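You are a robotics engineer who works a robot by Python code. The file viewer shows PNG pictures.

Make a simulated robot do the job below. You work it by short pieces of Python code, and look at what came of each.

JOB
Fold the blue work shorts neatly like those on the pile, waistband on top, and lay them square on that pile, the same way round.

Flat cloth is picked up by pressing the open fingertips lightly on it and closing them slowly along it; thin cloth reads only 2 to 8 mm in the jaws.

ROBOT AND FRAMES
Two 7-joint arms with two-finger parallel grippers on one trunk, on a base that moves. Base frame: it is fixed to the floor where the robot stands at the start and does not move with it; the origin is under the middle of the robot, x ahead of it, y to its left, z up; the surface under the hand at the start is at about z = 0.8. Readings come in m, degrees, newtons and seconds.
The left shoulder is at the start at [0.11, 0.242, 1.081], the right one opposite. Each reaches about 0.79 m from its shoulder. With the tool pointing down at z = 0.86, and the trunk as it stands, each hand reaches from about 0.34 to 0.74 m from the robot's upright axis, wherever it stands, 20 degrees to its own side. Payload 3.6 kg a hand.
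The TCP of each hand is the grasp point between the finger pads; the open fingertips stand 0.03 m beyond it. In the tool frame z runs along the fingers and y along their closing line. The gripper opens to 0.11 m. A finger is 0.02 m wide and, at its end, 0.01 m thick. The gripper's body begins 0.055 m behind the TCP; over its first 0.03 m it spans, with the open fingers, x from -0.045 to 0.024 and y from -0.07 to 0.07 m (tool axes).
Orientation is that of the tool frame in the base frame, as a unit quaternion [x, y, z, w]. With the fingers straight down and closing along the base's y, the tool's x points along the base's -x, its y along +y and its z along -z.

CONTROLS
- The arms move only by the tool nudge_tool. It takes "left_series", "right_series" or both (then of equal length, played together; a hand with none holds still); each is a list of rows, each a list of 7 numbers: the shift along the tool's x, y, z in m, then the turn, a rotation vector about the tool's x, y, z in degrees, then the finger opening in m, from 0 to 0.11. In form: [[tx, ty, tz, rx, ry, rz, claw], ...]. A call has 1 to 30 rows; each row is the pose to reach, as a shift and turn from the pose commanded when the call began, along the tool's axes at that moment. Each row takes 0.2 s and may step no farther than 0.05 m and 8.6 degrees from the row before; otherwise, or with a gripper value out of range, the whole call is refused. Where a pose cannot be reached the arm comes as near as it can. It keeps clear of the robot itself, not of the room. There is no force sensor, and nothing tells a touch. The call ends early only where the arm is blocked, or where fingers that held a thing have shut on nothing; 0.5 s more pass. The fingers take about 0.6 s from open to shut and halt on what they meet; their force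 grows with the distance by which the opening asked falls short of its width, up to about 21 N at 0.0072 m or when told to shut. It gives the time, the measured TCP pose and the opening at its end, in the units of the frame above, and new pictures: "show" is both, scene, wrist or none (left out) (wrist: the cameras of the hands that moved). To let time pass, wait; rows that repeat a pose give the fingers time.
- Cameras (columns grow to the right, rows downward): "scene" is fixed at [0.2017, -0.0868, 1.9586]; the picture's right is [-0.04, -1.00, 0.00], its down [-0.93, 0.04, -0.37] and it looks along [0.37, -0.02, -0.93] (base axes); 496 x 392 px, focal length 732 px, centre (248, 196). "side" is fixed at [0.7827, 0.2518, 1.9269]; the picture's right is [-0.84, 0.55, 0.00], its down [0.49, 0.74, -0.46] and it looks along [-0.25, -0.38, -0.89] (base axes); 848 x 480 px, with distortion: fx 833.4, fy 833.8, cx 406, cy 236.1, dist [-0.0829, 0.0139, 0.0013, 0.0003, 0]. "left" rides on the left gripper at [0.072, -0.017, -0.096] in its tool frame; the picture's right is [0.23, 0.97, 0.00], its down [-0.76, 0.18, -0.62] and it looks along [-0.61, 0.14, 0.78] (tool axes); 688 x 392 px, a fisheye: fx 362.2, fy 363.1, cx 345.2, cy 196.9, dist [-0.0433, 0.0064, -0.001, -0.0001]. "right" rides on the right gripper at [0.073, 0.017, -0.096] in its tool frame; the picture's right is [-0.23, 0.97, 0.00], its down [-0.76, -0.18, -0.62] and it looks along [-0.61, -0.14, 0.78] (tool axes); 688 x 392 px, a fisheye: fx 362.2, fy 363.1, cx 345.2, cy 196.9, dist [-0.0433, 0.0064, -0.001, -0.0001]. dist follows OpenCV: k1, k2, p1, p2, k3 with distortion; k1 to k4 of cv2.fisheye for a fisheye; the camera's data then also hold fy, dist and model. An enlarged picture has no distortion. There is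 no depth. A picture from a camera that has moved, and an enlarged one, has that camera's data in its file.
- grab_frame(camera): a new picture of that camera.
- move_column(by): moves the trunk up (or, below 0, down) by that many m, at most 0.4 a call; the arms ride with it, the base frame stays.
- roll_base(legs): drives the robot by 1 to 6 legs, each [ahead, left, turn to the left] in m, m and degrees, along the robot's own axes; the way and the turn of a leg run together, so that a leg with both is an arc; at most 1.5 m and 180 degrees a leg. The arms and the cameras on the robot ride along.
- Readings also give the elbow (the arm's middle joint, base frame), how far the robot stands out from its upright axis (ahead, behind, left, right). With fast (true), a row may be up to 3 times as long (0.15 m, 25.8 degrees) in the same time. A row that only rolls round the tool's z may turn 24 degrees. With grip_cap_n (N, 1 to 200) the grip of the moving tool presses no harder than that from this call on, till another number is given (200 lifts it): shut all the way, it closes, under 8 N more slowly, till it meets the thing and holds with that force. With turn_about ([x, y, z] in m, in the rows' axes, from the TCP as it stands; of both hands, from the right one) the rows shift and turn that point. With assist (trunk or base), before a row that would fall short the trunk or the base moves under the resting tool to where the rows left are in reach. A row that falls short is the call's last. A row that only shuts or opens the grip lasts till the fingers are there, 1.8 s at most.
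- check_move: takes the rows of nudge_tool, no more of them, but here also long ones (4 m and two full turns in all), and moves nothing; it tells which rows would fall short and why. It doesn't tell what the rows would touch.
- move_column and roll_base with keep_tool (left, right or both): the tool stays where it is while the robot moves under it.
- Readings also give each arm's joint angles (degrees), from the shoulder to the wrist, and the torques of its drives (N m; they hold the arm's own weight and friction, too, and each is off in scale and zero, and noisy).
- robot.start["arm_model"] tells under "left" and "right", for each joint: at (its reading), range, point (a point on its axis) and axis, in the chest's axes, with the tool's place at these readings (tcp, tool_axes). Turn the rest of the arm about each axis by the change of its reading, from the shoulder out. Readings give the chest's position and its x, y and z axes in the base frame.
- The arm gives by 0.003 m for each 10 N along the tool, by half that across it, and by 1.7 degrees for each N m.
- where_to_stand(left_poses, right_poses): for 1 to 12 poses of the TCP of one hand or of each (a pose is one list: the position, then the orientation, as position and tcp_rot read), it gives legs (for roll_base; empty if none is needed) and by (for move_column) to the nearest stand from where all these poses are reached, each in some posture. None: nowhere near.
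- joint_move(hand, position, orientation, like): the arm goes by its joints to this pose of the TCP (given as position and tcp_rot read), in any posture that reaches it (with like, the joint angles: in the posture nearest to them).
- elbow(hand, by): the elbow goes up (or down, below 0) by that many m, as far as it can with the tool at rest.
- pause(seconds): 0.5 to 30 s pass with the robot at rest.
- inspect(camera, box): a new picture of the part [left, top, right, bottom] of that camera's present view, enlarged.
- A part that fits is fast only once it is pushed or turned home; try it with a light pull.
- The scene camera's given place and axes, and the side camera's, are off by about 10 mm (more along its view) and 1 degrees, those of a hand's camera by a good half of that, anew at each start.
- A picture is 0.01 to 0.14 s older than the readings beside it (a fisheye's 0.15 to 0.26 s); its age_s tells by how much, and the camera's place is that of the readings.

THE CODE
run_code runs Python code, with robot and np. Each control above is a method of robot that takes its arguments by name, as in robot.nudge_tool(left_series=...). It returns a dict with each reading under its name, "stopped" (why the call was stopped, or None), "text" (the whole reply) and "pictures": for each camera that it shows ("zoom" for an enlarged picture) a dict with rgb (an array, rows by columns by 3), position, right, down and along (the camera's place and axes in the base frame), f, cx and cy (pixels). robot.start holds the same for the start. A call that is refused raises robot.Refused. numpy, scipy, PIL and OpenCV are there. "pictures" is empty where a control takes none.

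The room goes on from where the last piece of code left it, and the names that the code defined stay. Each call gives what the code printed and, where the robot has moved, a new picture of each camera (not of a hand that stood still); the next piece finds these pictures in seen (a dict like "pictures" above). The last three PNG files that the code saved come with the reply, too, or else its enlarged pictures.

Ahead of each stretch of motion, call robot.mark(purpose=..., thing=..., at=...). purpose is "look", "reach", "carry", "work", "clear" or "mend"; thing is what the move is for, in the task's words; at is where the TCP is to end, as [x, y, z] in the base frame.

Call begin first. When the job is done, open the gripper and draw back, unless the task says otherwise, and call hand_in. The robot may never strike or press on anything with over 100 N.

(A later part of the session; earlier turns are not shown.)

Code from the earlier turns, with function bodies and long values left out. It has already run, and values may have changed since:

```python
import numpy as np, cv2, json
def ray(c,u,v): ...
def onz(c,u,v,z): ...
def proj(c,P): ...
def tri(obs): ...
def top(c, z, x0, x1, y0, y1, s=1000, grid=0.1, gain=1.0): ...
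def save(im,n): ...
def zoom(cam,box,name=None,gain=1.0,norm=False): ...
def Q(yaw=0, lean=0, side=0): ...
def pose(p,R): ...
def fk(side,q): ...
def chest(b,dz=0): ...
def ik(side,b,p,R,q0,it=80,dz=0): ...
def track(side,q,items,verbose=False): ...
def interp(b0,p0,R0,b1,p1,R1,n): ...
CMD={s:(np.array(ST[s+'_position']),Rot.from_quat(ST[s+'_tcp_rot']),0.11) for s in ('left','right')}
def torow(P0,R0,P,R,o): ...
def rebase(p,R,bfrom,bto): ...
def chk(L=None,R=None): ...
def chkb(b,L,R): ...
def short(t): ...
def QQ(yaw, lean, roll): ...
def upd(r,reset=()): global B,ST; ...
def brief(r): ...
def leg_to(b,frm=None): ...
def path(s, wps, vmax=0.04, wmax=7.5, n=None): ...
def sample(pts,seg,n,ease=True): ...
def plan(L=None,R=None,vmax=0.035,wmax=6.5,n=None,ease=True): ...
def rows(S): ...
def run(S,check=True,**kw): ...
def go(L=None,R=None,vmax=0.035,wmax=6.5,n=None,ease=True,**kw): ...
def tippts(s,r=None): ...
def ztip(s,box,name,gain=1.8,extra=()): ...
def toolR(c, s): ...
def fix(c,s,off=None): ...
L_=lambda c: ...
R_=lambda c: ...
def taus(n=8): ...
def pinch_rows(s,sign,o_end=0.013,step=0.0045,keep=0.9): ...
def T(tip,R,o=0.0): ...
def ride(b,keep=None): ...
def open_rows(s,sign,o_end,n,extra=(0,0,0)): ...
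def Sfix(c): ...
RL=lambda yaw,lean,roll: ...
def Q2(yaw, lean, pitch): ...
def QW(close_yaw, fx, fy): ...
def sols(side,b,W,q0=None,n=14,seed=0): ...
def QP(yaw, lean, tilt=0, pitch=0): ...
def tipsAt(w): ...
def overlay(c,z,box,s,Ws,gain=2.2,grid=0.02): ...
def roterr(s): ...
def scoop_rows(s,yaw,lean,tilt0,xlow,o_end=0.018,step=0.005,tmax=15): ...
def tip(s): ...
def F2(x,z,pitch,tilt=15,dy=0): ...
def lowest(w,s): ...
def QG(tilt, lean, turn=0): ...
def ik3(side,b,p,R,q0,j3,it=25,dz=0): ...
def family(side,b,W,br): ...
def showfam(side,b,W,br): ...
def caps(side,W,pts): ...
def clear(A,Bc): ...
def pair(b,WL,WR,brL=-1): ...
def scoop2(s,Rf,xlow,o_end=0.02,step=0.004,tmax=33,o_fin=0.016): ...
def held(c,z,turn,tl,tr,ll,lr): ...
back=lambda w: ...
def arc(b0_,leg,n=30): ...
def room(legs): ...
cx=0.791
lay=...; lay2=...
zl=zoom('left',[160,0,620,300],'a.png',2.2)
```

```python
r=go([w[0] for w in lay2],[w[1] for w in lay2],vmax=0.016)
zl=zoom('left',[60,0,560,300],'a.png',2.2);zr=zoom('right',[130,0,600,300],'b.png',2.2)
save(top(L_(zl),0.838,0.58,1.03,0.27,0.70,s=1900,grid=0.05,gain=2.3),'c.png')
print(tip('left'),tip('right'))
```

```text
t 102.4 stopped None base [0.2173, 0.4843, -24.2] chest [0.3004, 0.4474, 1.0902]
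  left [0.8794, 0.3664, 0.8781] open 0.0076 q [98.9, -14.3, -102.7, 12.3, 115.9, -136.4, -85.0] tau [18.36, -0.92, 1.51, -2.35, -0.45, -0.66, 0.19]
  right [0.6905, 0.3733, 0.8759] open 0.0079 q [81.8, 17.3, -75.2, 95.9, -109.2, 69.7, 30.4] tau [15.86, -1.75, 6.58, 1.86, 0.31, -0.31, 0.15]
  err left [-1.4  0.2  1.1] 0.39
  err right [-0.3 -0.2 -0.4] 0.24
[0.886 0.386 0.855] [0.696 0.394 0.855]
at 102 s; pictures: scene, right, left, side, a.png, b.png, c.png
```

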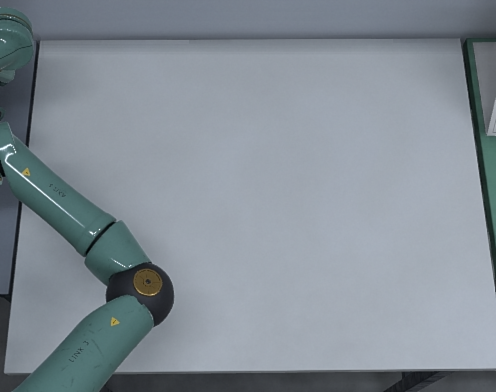

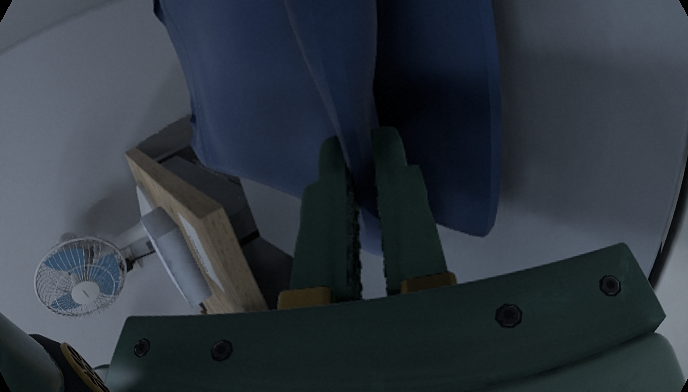

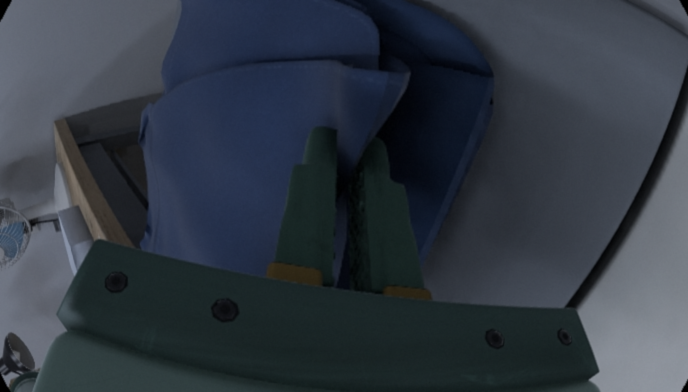

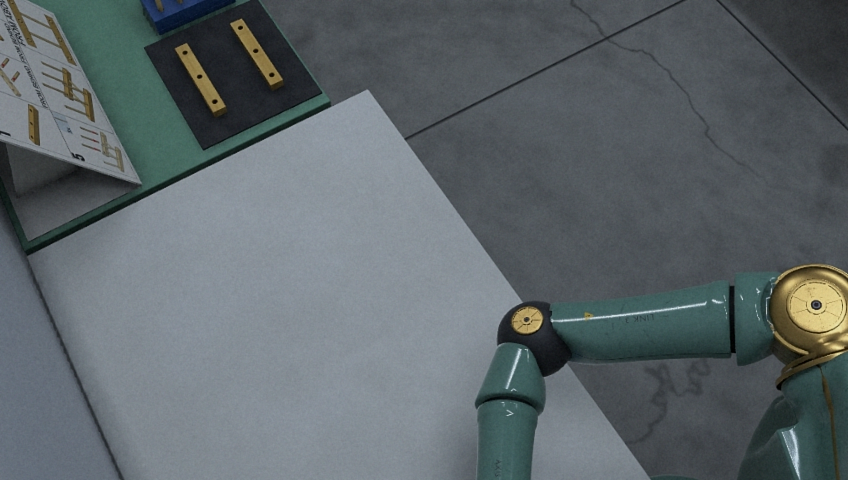

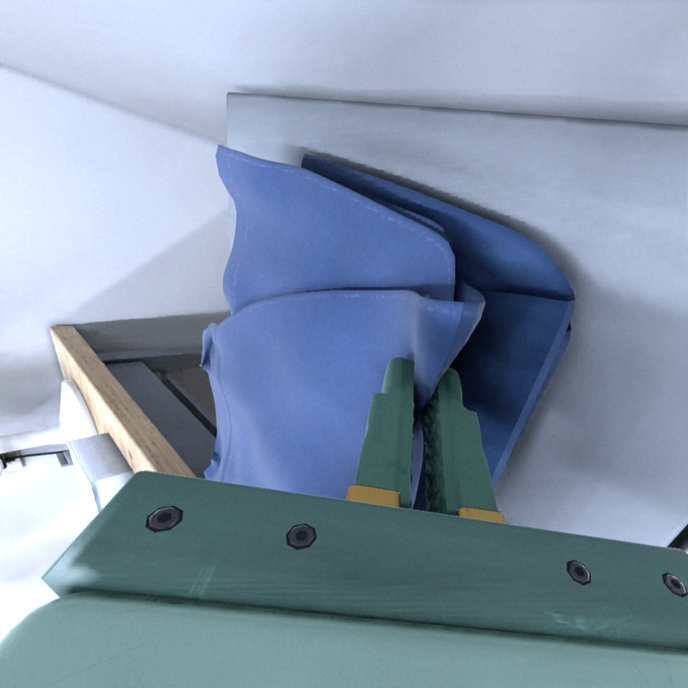

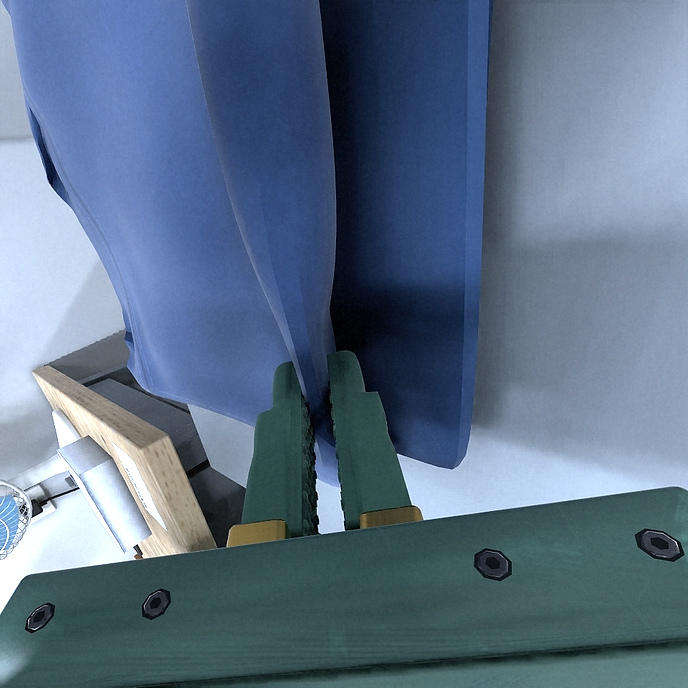

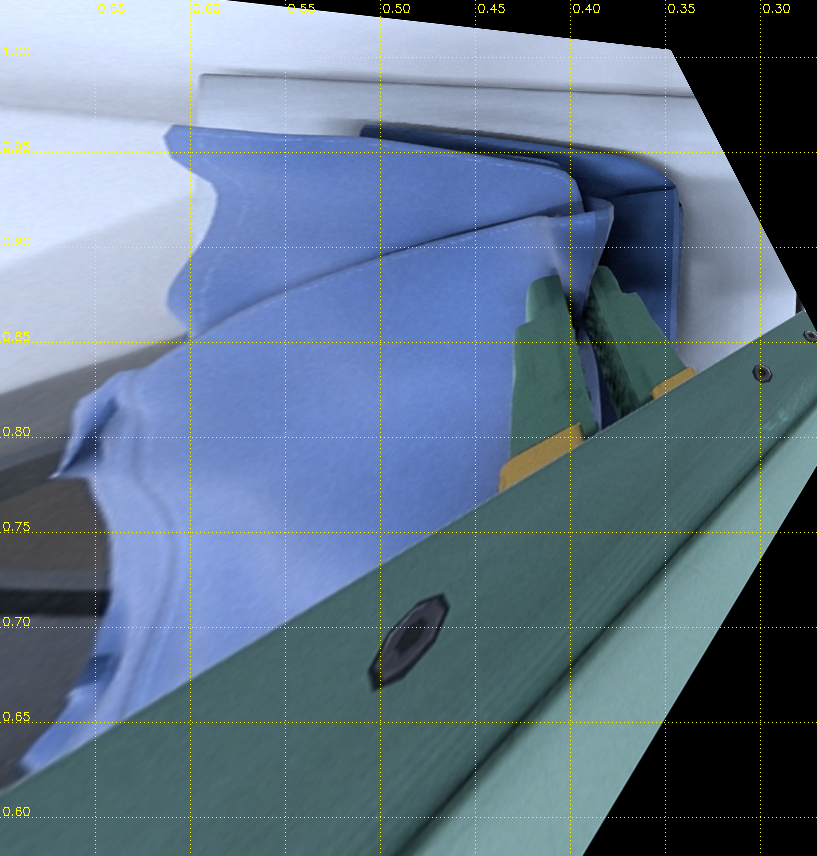

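```python
robot.mark(purpose='clear',thing='folded blue work shorts on the pile',at=[0.85,0.40,1.02])
def lowfix(low,R,o):  # pose with the lower (+y) fingertip's pad edge at 'low'
    return (np.array(low)-R.apply([0,o/2,0.03]),R,o)
lo={s:CMD[s][0]+CMD[s][1].apply([0,0.004,0.03]) for s in ('left','right')}
S={}
for s,t0_,ln in (('left',42,(11,13,15,18,20,22,22)),('right',44,(10,)*7)):
    dy=[0,-0.002,-0.012,-0.026,-0.040,-0.050,-0.054];dz=[0,-0.001,0.0,0.004,0.012,0.028,0.05];oo=[0.02,0.036,0.045,0.05,0.05,0.05,0.05];tt=[0,0,-2,-5,-8,-12,-17]
    S[s]=[lowfix(lo[s]+[0,dy[k],dz[k]],QG(t0_+tt[k],ln[k],-90),oo[k]) for k in range(7)]
endL=T([0.865,0.42,1.02],QG(8,14,-90),0.08);endR=T([0.66,0.33,0.97],QG(15,8,-85),0.05)
for s,e in (('left',endL),('right',endR)):
    S[s]+=sample([S[s][-1],e],np.array([1.]),6)
r=run(S)
P12=dict(seen)
zl=zoom('left',[120,0,560,300],'a.png',2.2)
save(top(L_(zl),0.845,0.58,1.03,0.27,0.70,s=1900,grid=0.05,gain=2.3),'b.png')
zr=zoom('right',[0,0,420,260],'c.png',2.2)
```

```text
t 105.4 stopped None base [0.2172, 0.4843, -24.2] chest [0.3001, 0.4473, 1.0905]
  left [0.8564, 0.4163, 1.0492] open 0.0799 q [119.8, 28.1, -87.1, 79.4, 136.2, -135.2, -57.4] tau [16.51, -0.84, 7.21, -2.21, -0.08, -0.25, 0.21]
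  right [0.6557, 0.3218, 0.9981] open 0.05 q [112.3, 17.1, -82.0, 100.9, -108.9, 97.9, 27.2] tau [15.7, -0.34, 6.73, -1.58, 0.13, -0.21, 0.05]
  err left [-1.3  0.4  0.4] 0.12
  err right [-0.8 -0.2 -0.6] 0.39
at 105 s; pictures: scene, right, left, side, a.png, b.png, c.png
```

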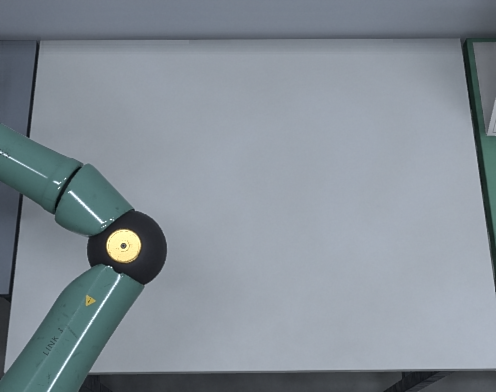

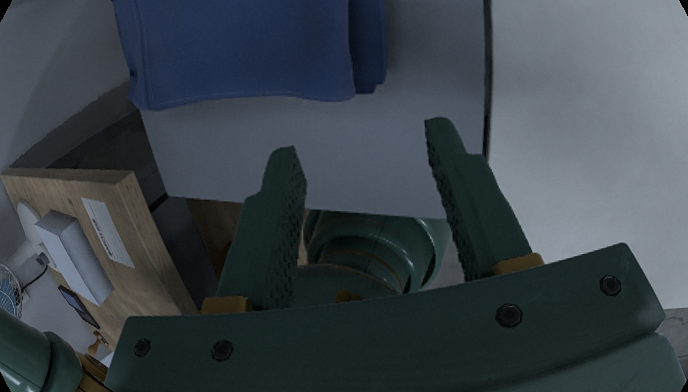

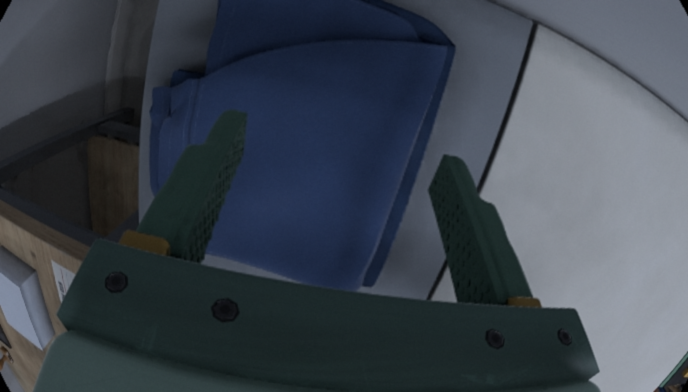

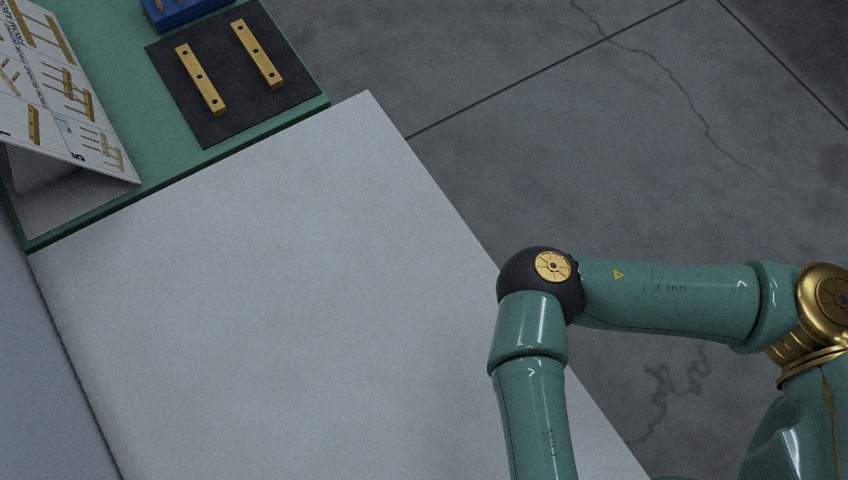

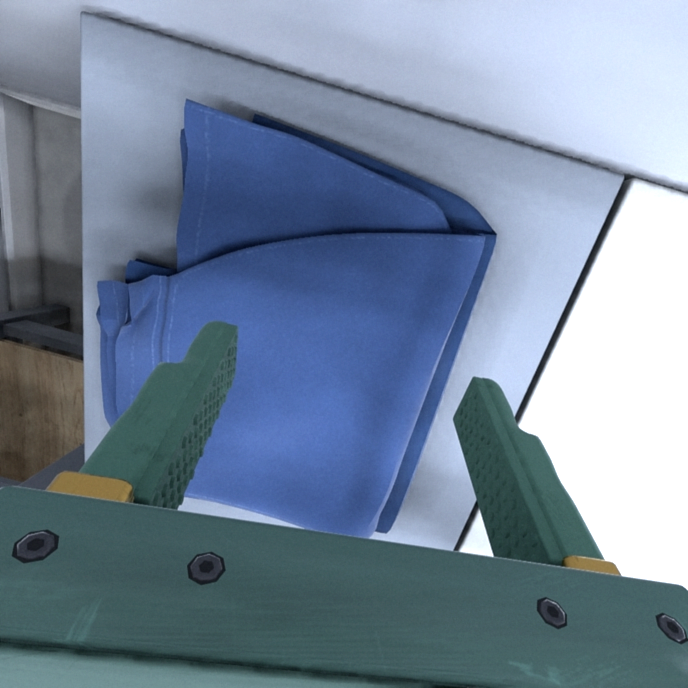

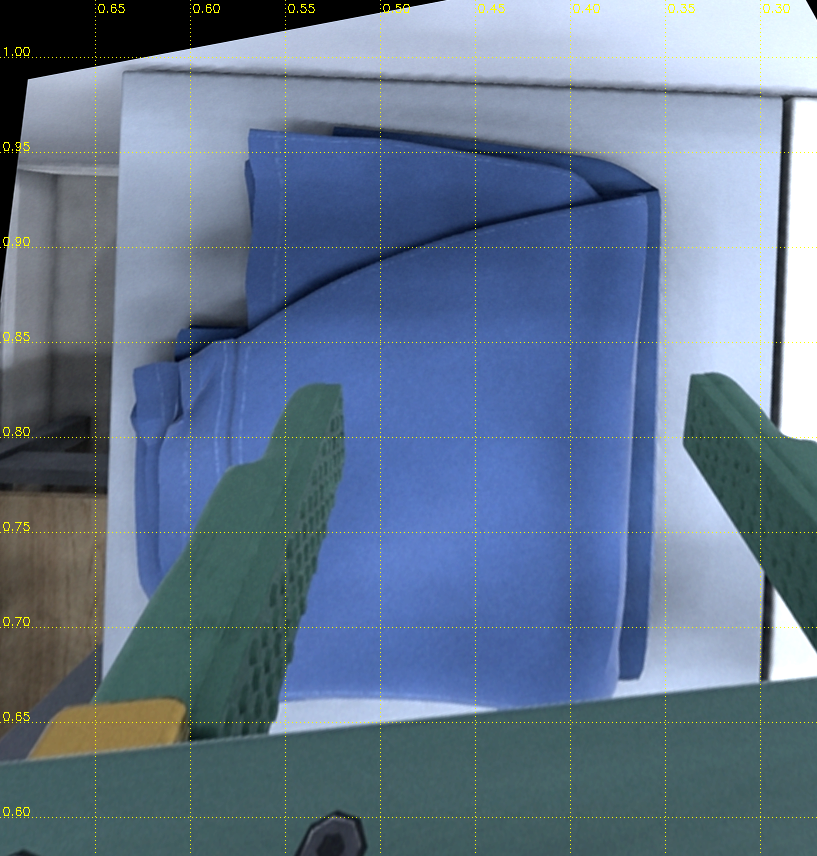

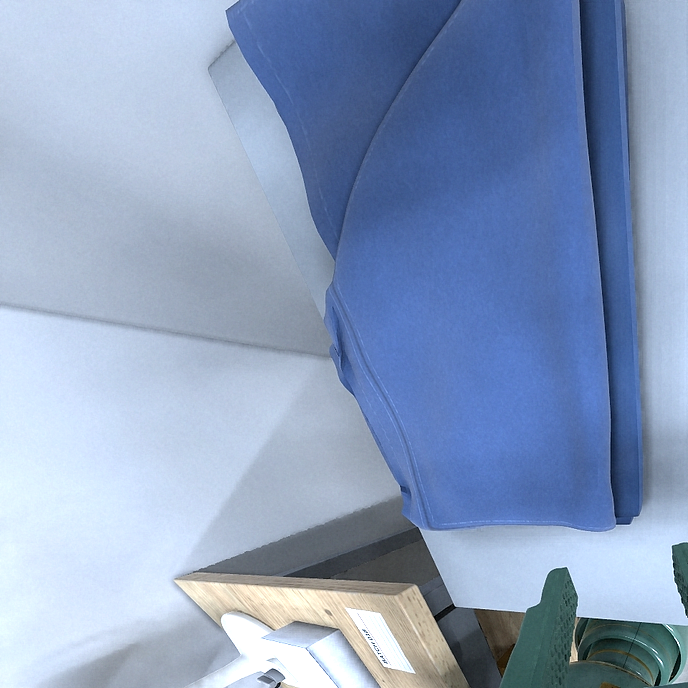

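```python
za=zoom('left',[140,50,260,170],'a.png',2.4)
zb=zoom('right',[100,0,400,130],'b.png',2.4)
zc=zoom('left',[330,10,480,300],'c.png',2.4)
save(top(R_(zr),0.85,0.58,1.03,0.27,0.70,s=1900,grid=0.05,gain=2.3),'d.png')
print('hem corner',tri([(L_(zl),187,99),(R_(zr),226,11)]))
print('fold near corner',tri([(L_(zl),372,536),(R_(zr),614,529)]))
```

```text
hem corner (array([0.96422175, 0.57416929, 0.83266618]), [0.0005086432057023866, 0.0005086432057023407])
fold near corner (array([0.64103861, 0.37599928, 0.82030328]), [0.006427258815092177, 0.0064272588150921135])
at 105 s; pictures: b.png, c.png, d.png
```

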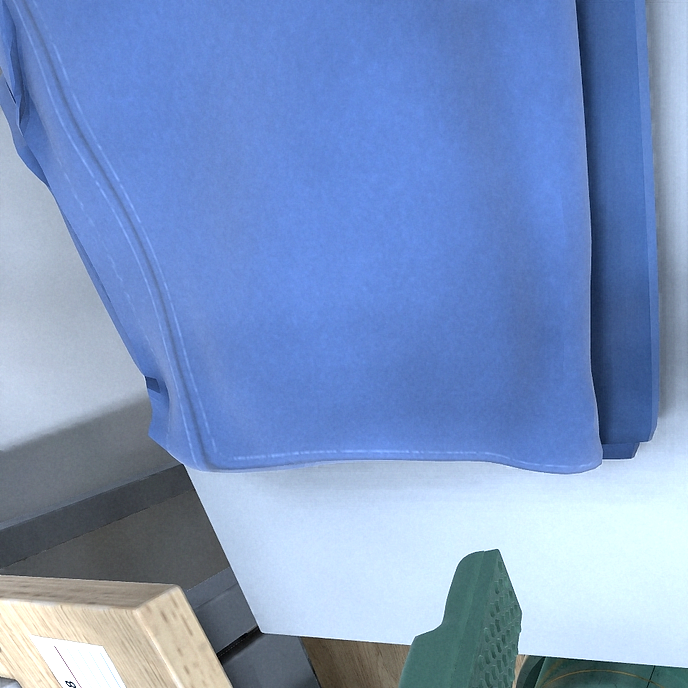

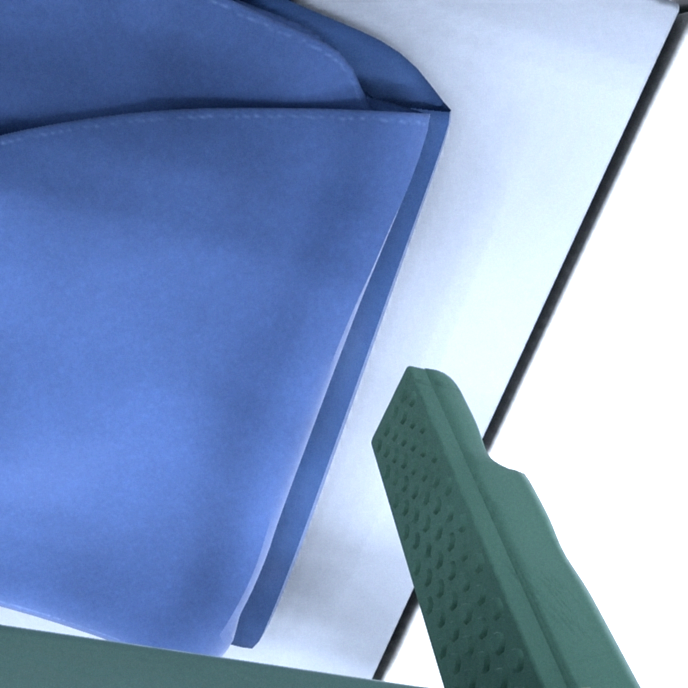

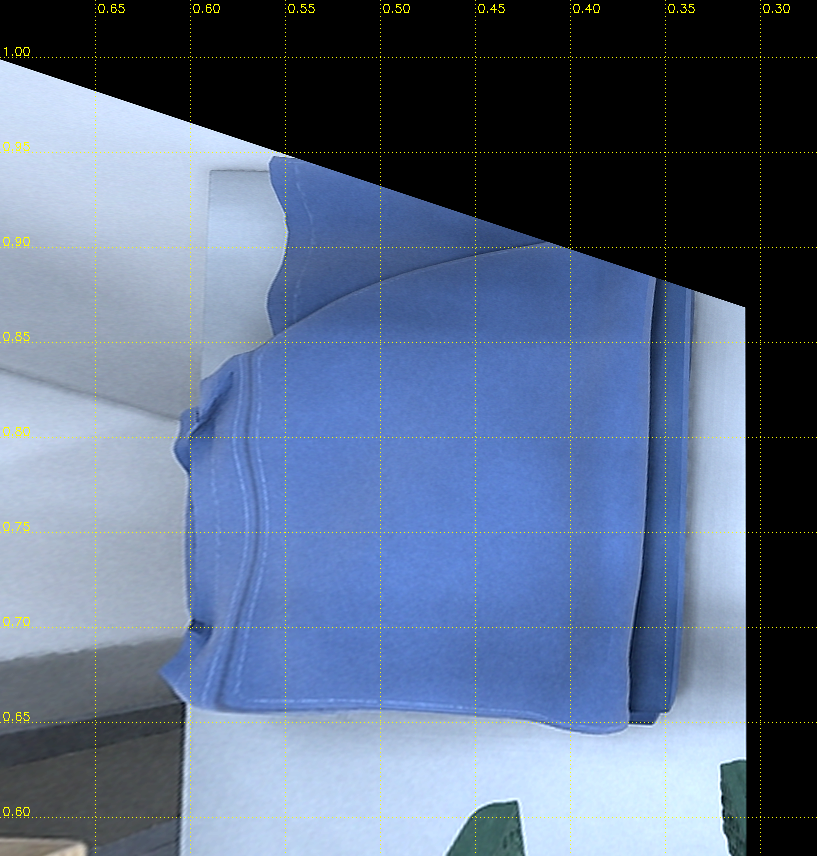

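```python
za=zoom('left',[140,50,260,170],'a.png',2.4)
zd=zoom('right',[100,0,190,125],'b.png',2.4)
box=(0.58,1.03,0.27,0.70);s_=1900
im=top(L_(zl),0.838,*box,s=s_,grid=0,gain=2.3)
pile=np.array([(0.658,0.359),(0.93,0.350),(0.935,0.39),(0.947,0.548),(0.867,0.548),(0.853,0.575),(0.853,0.616),(0.660,0.616)])
cv2.polylines(im,[np.c_[(box[3]-pile[:,1])*s_,(box[1]-pile[:,0])*s_].astype(np.int32)],True,(255,0,0),1)
save(im,'c.png')
```

```text
at 105 s; pictures: a.png, b.png, c.png
```

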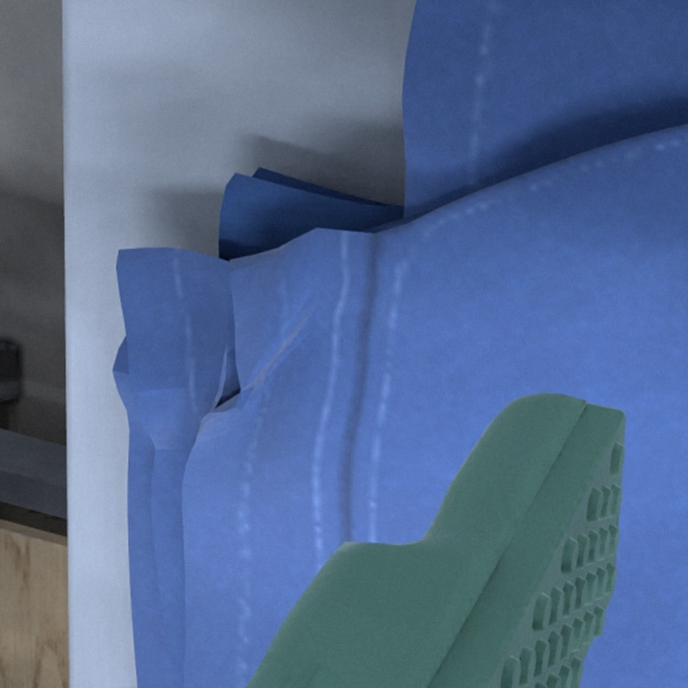

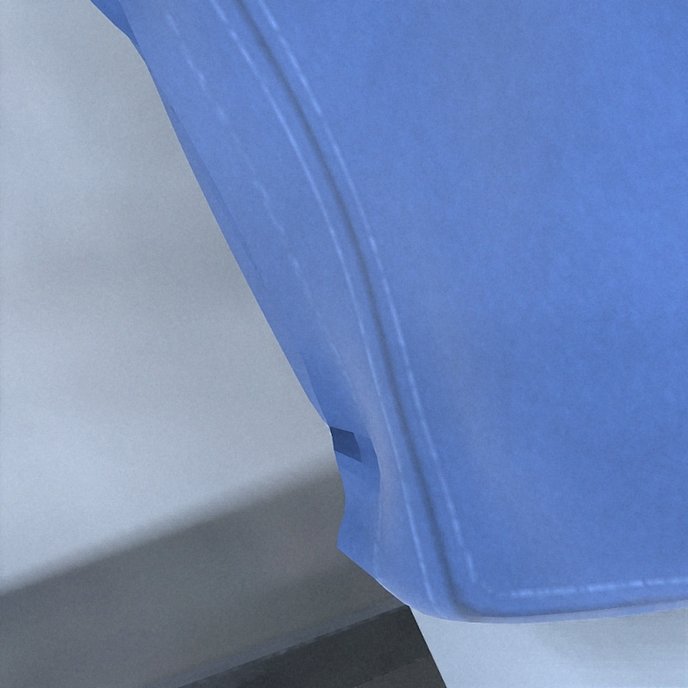

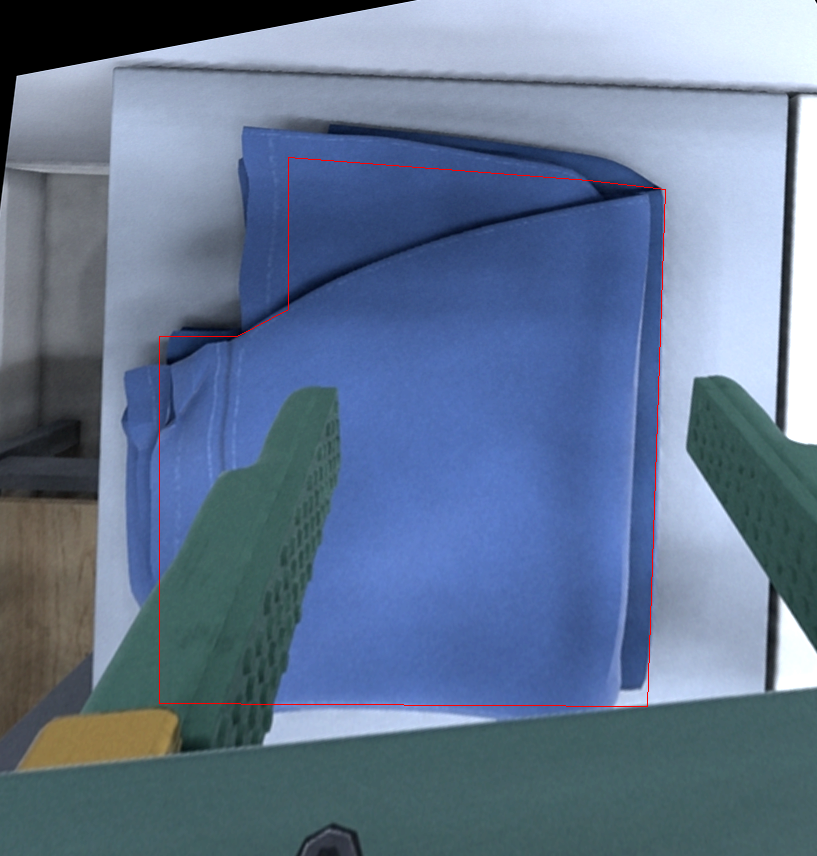

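```python
robot.mark(purpose='clear',thing='the pile of folded shorts',at=[0.72,0.50,1.10])
r=go([T([0.725,0.50,1.07],QG(0,16,-85),0.11)],[T([0.545,0.20,0.99],QG(5,8,-75),0.11)],vmax=0.03)
zl=zoom('left',[100,0,600,260],'a.png',2.2)
save(top(L_(zl),0.838,0.58,1.03,0.27,0.70,s=1900,grid=0.05,gain=2.3),'b.png')
```

```text
t 107.2 stopped None base [0.2173, 0.4843, -24.2] chest [0.3002, 0.4473, 1.0905]
  left [0.7157, 0.5001, 1.0987] open 0.1102 q [139.0, 48.2, -90.9, 119.1, 153.0, -129.4, -34.0] tau [10.57, -2.82, 6.43, -4.11, -0.08, -0.24, 0.15]
  right [0.541, 0.1963, 1.019] open 0.1102 q [120.8, 44.5, -83.2, 125.7, -105.8, 107.1, 10.2] tau [12.93, -1.53, 5.52, -2.63, 0.09, -0.13, 0.07]
  err left [-1.1  0.8 -0.1] 0.26
  err right [-0.6 -0.1 -0.6] 0.21
at 107 s; pictures: scene, right, left, side, a.png, b.png
```

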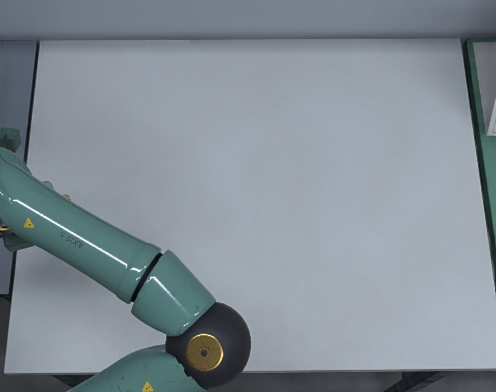

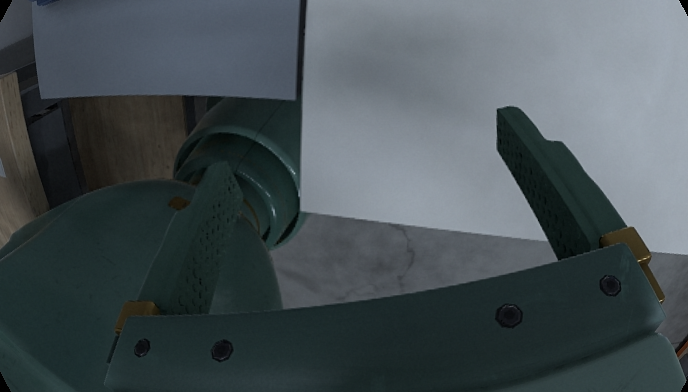

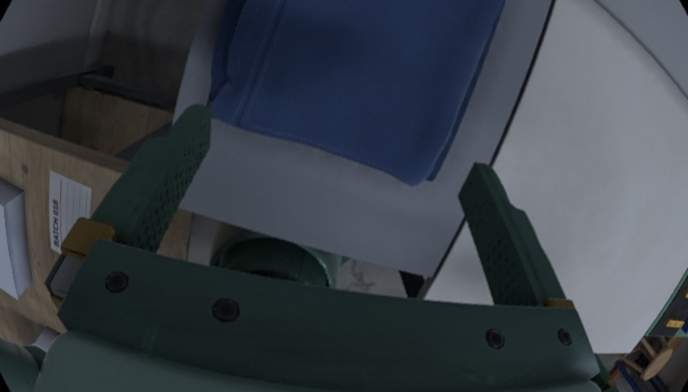

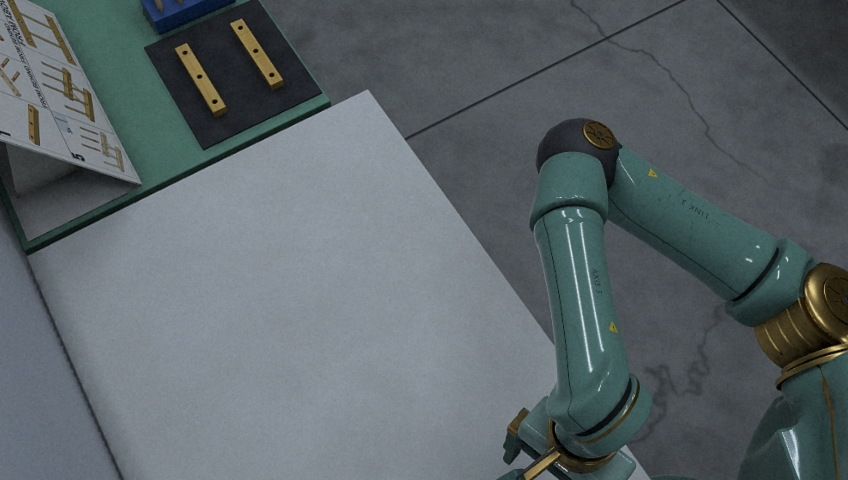

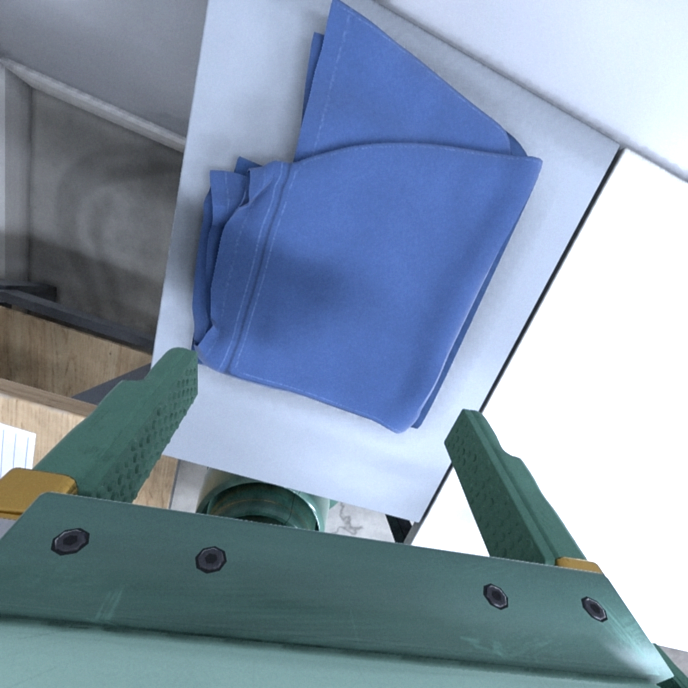

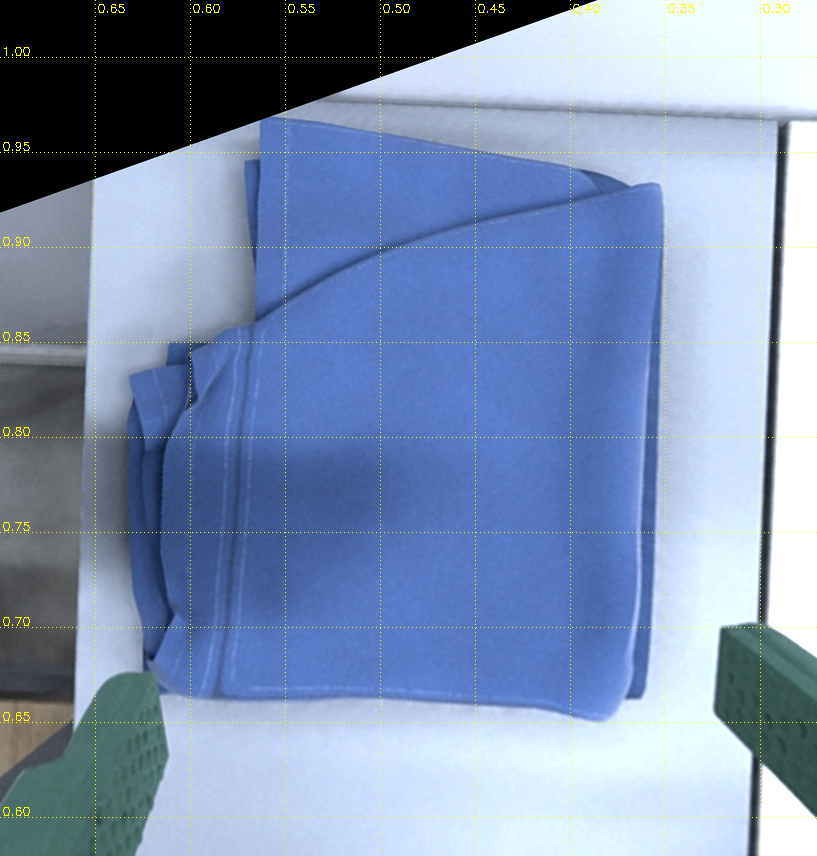

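Request:
hand_in()

```text
Handed in.
```

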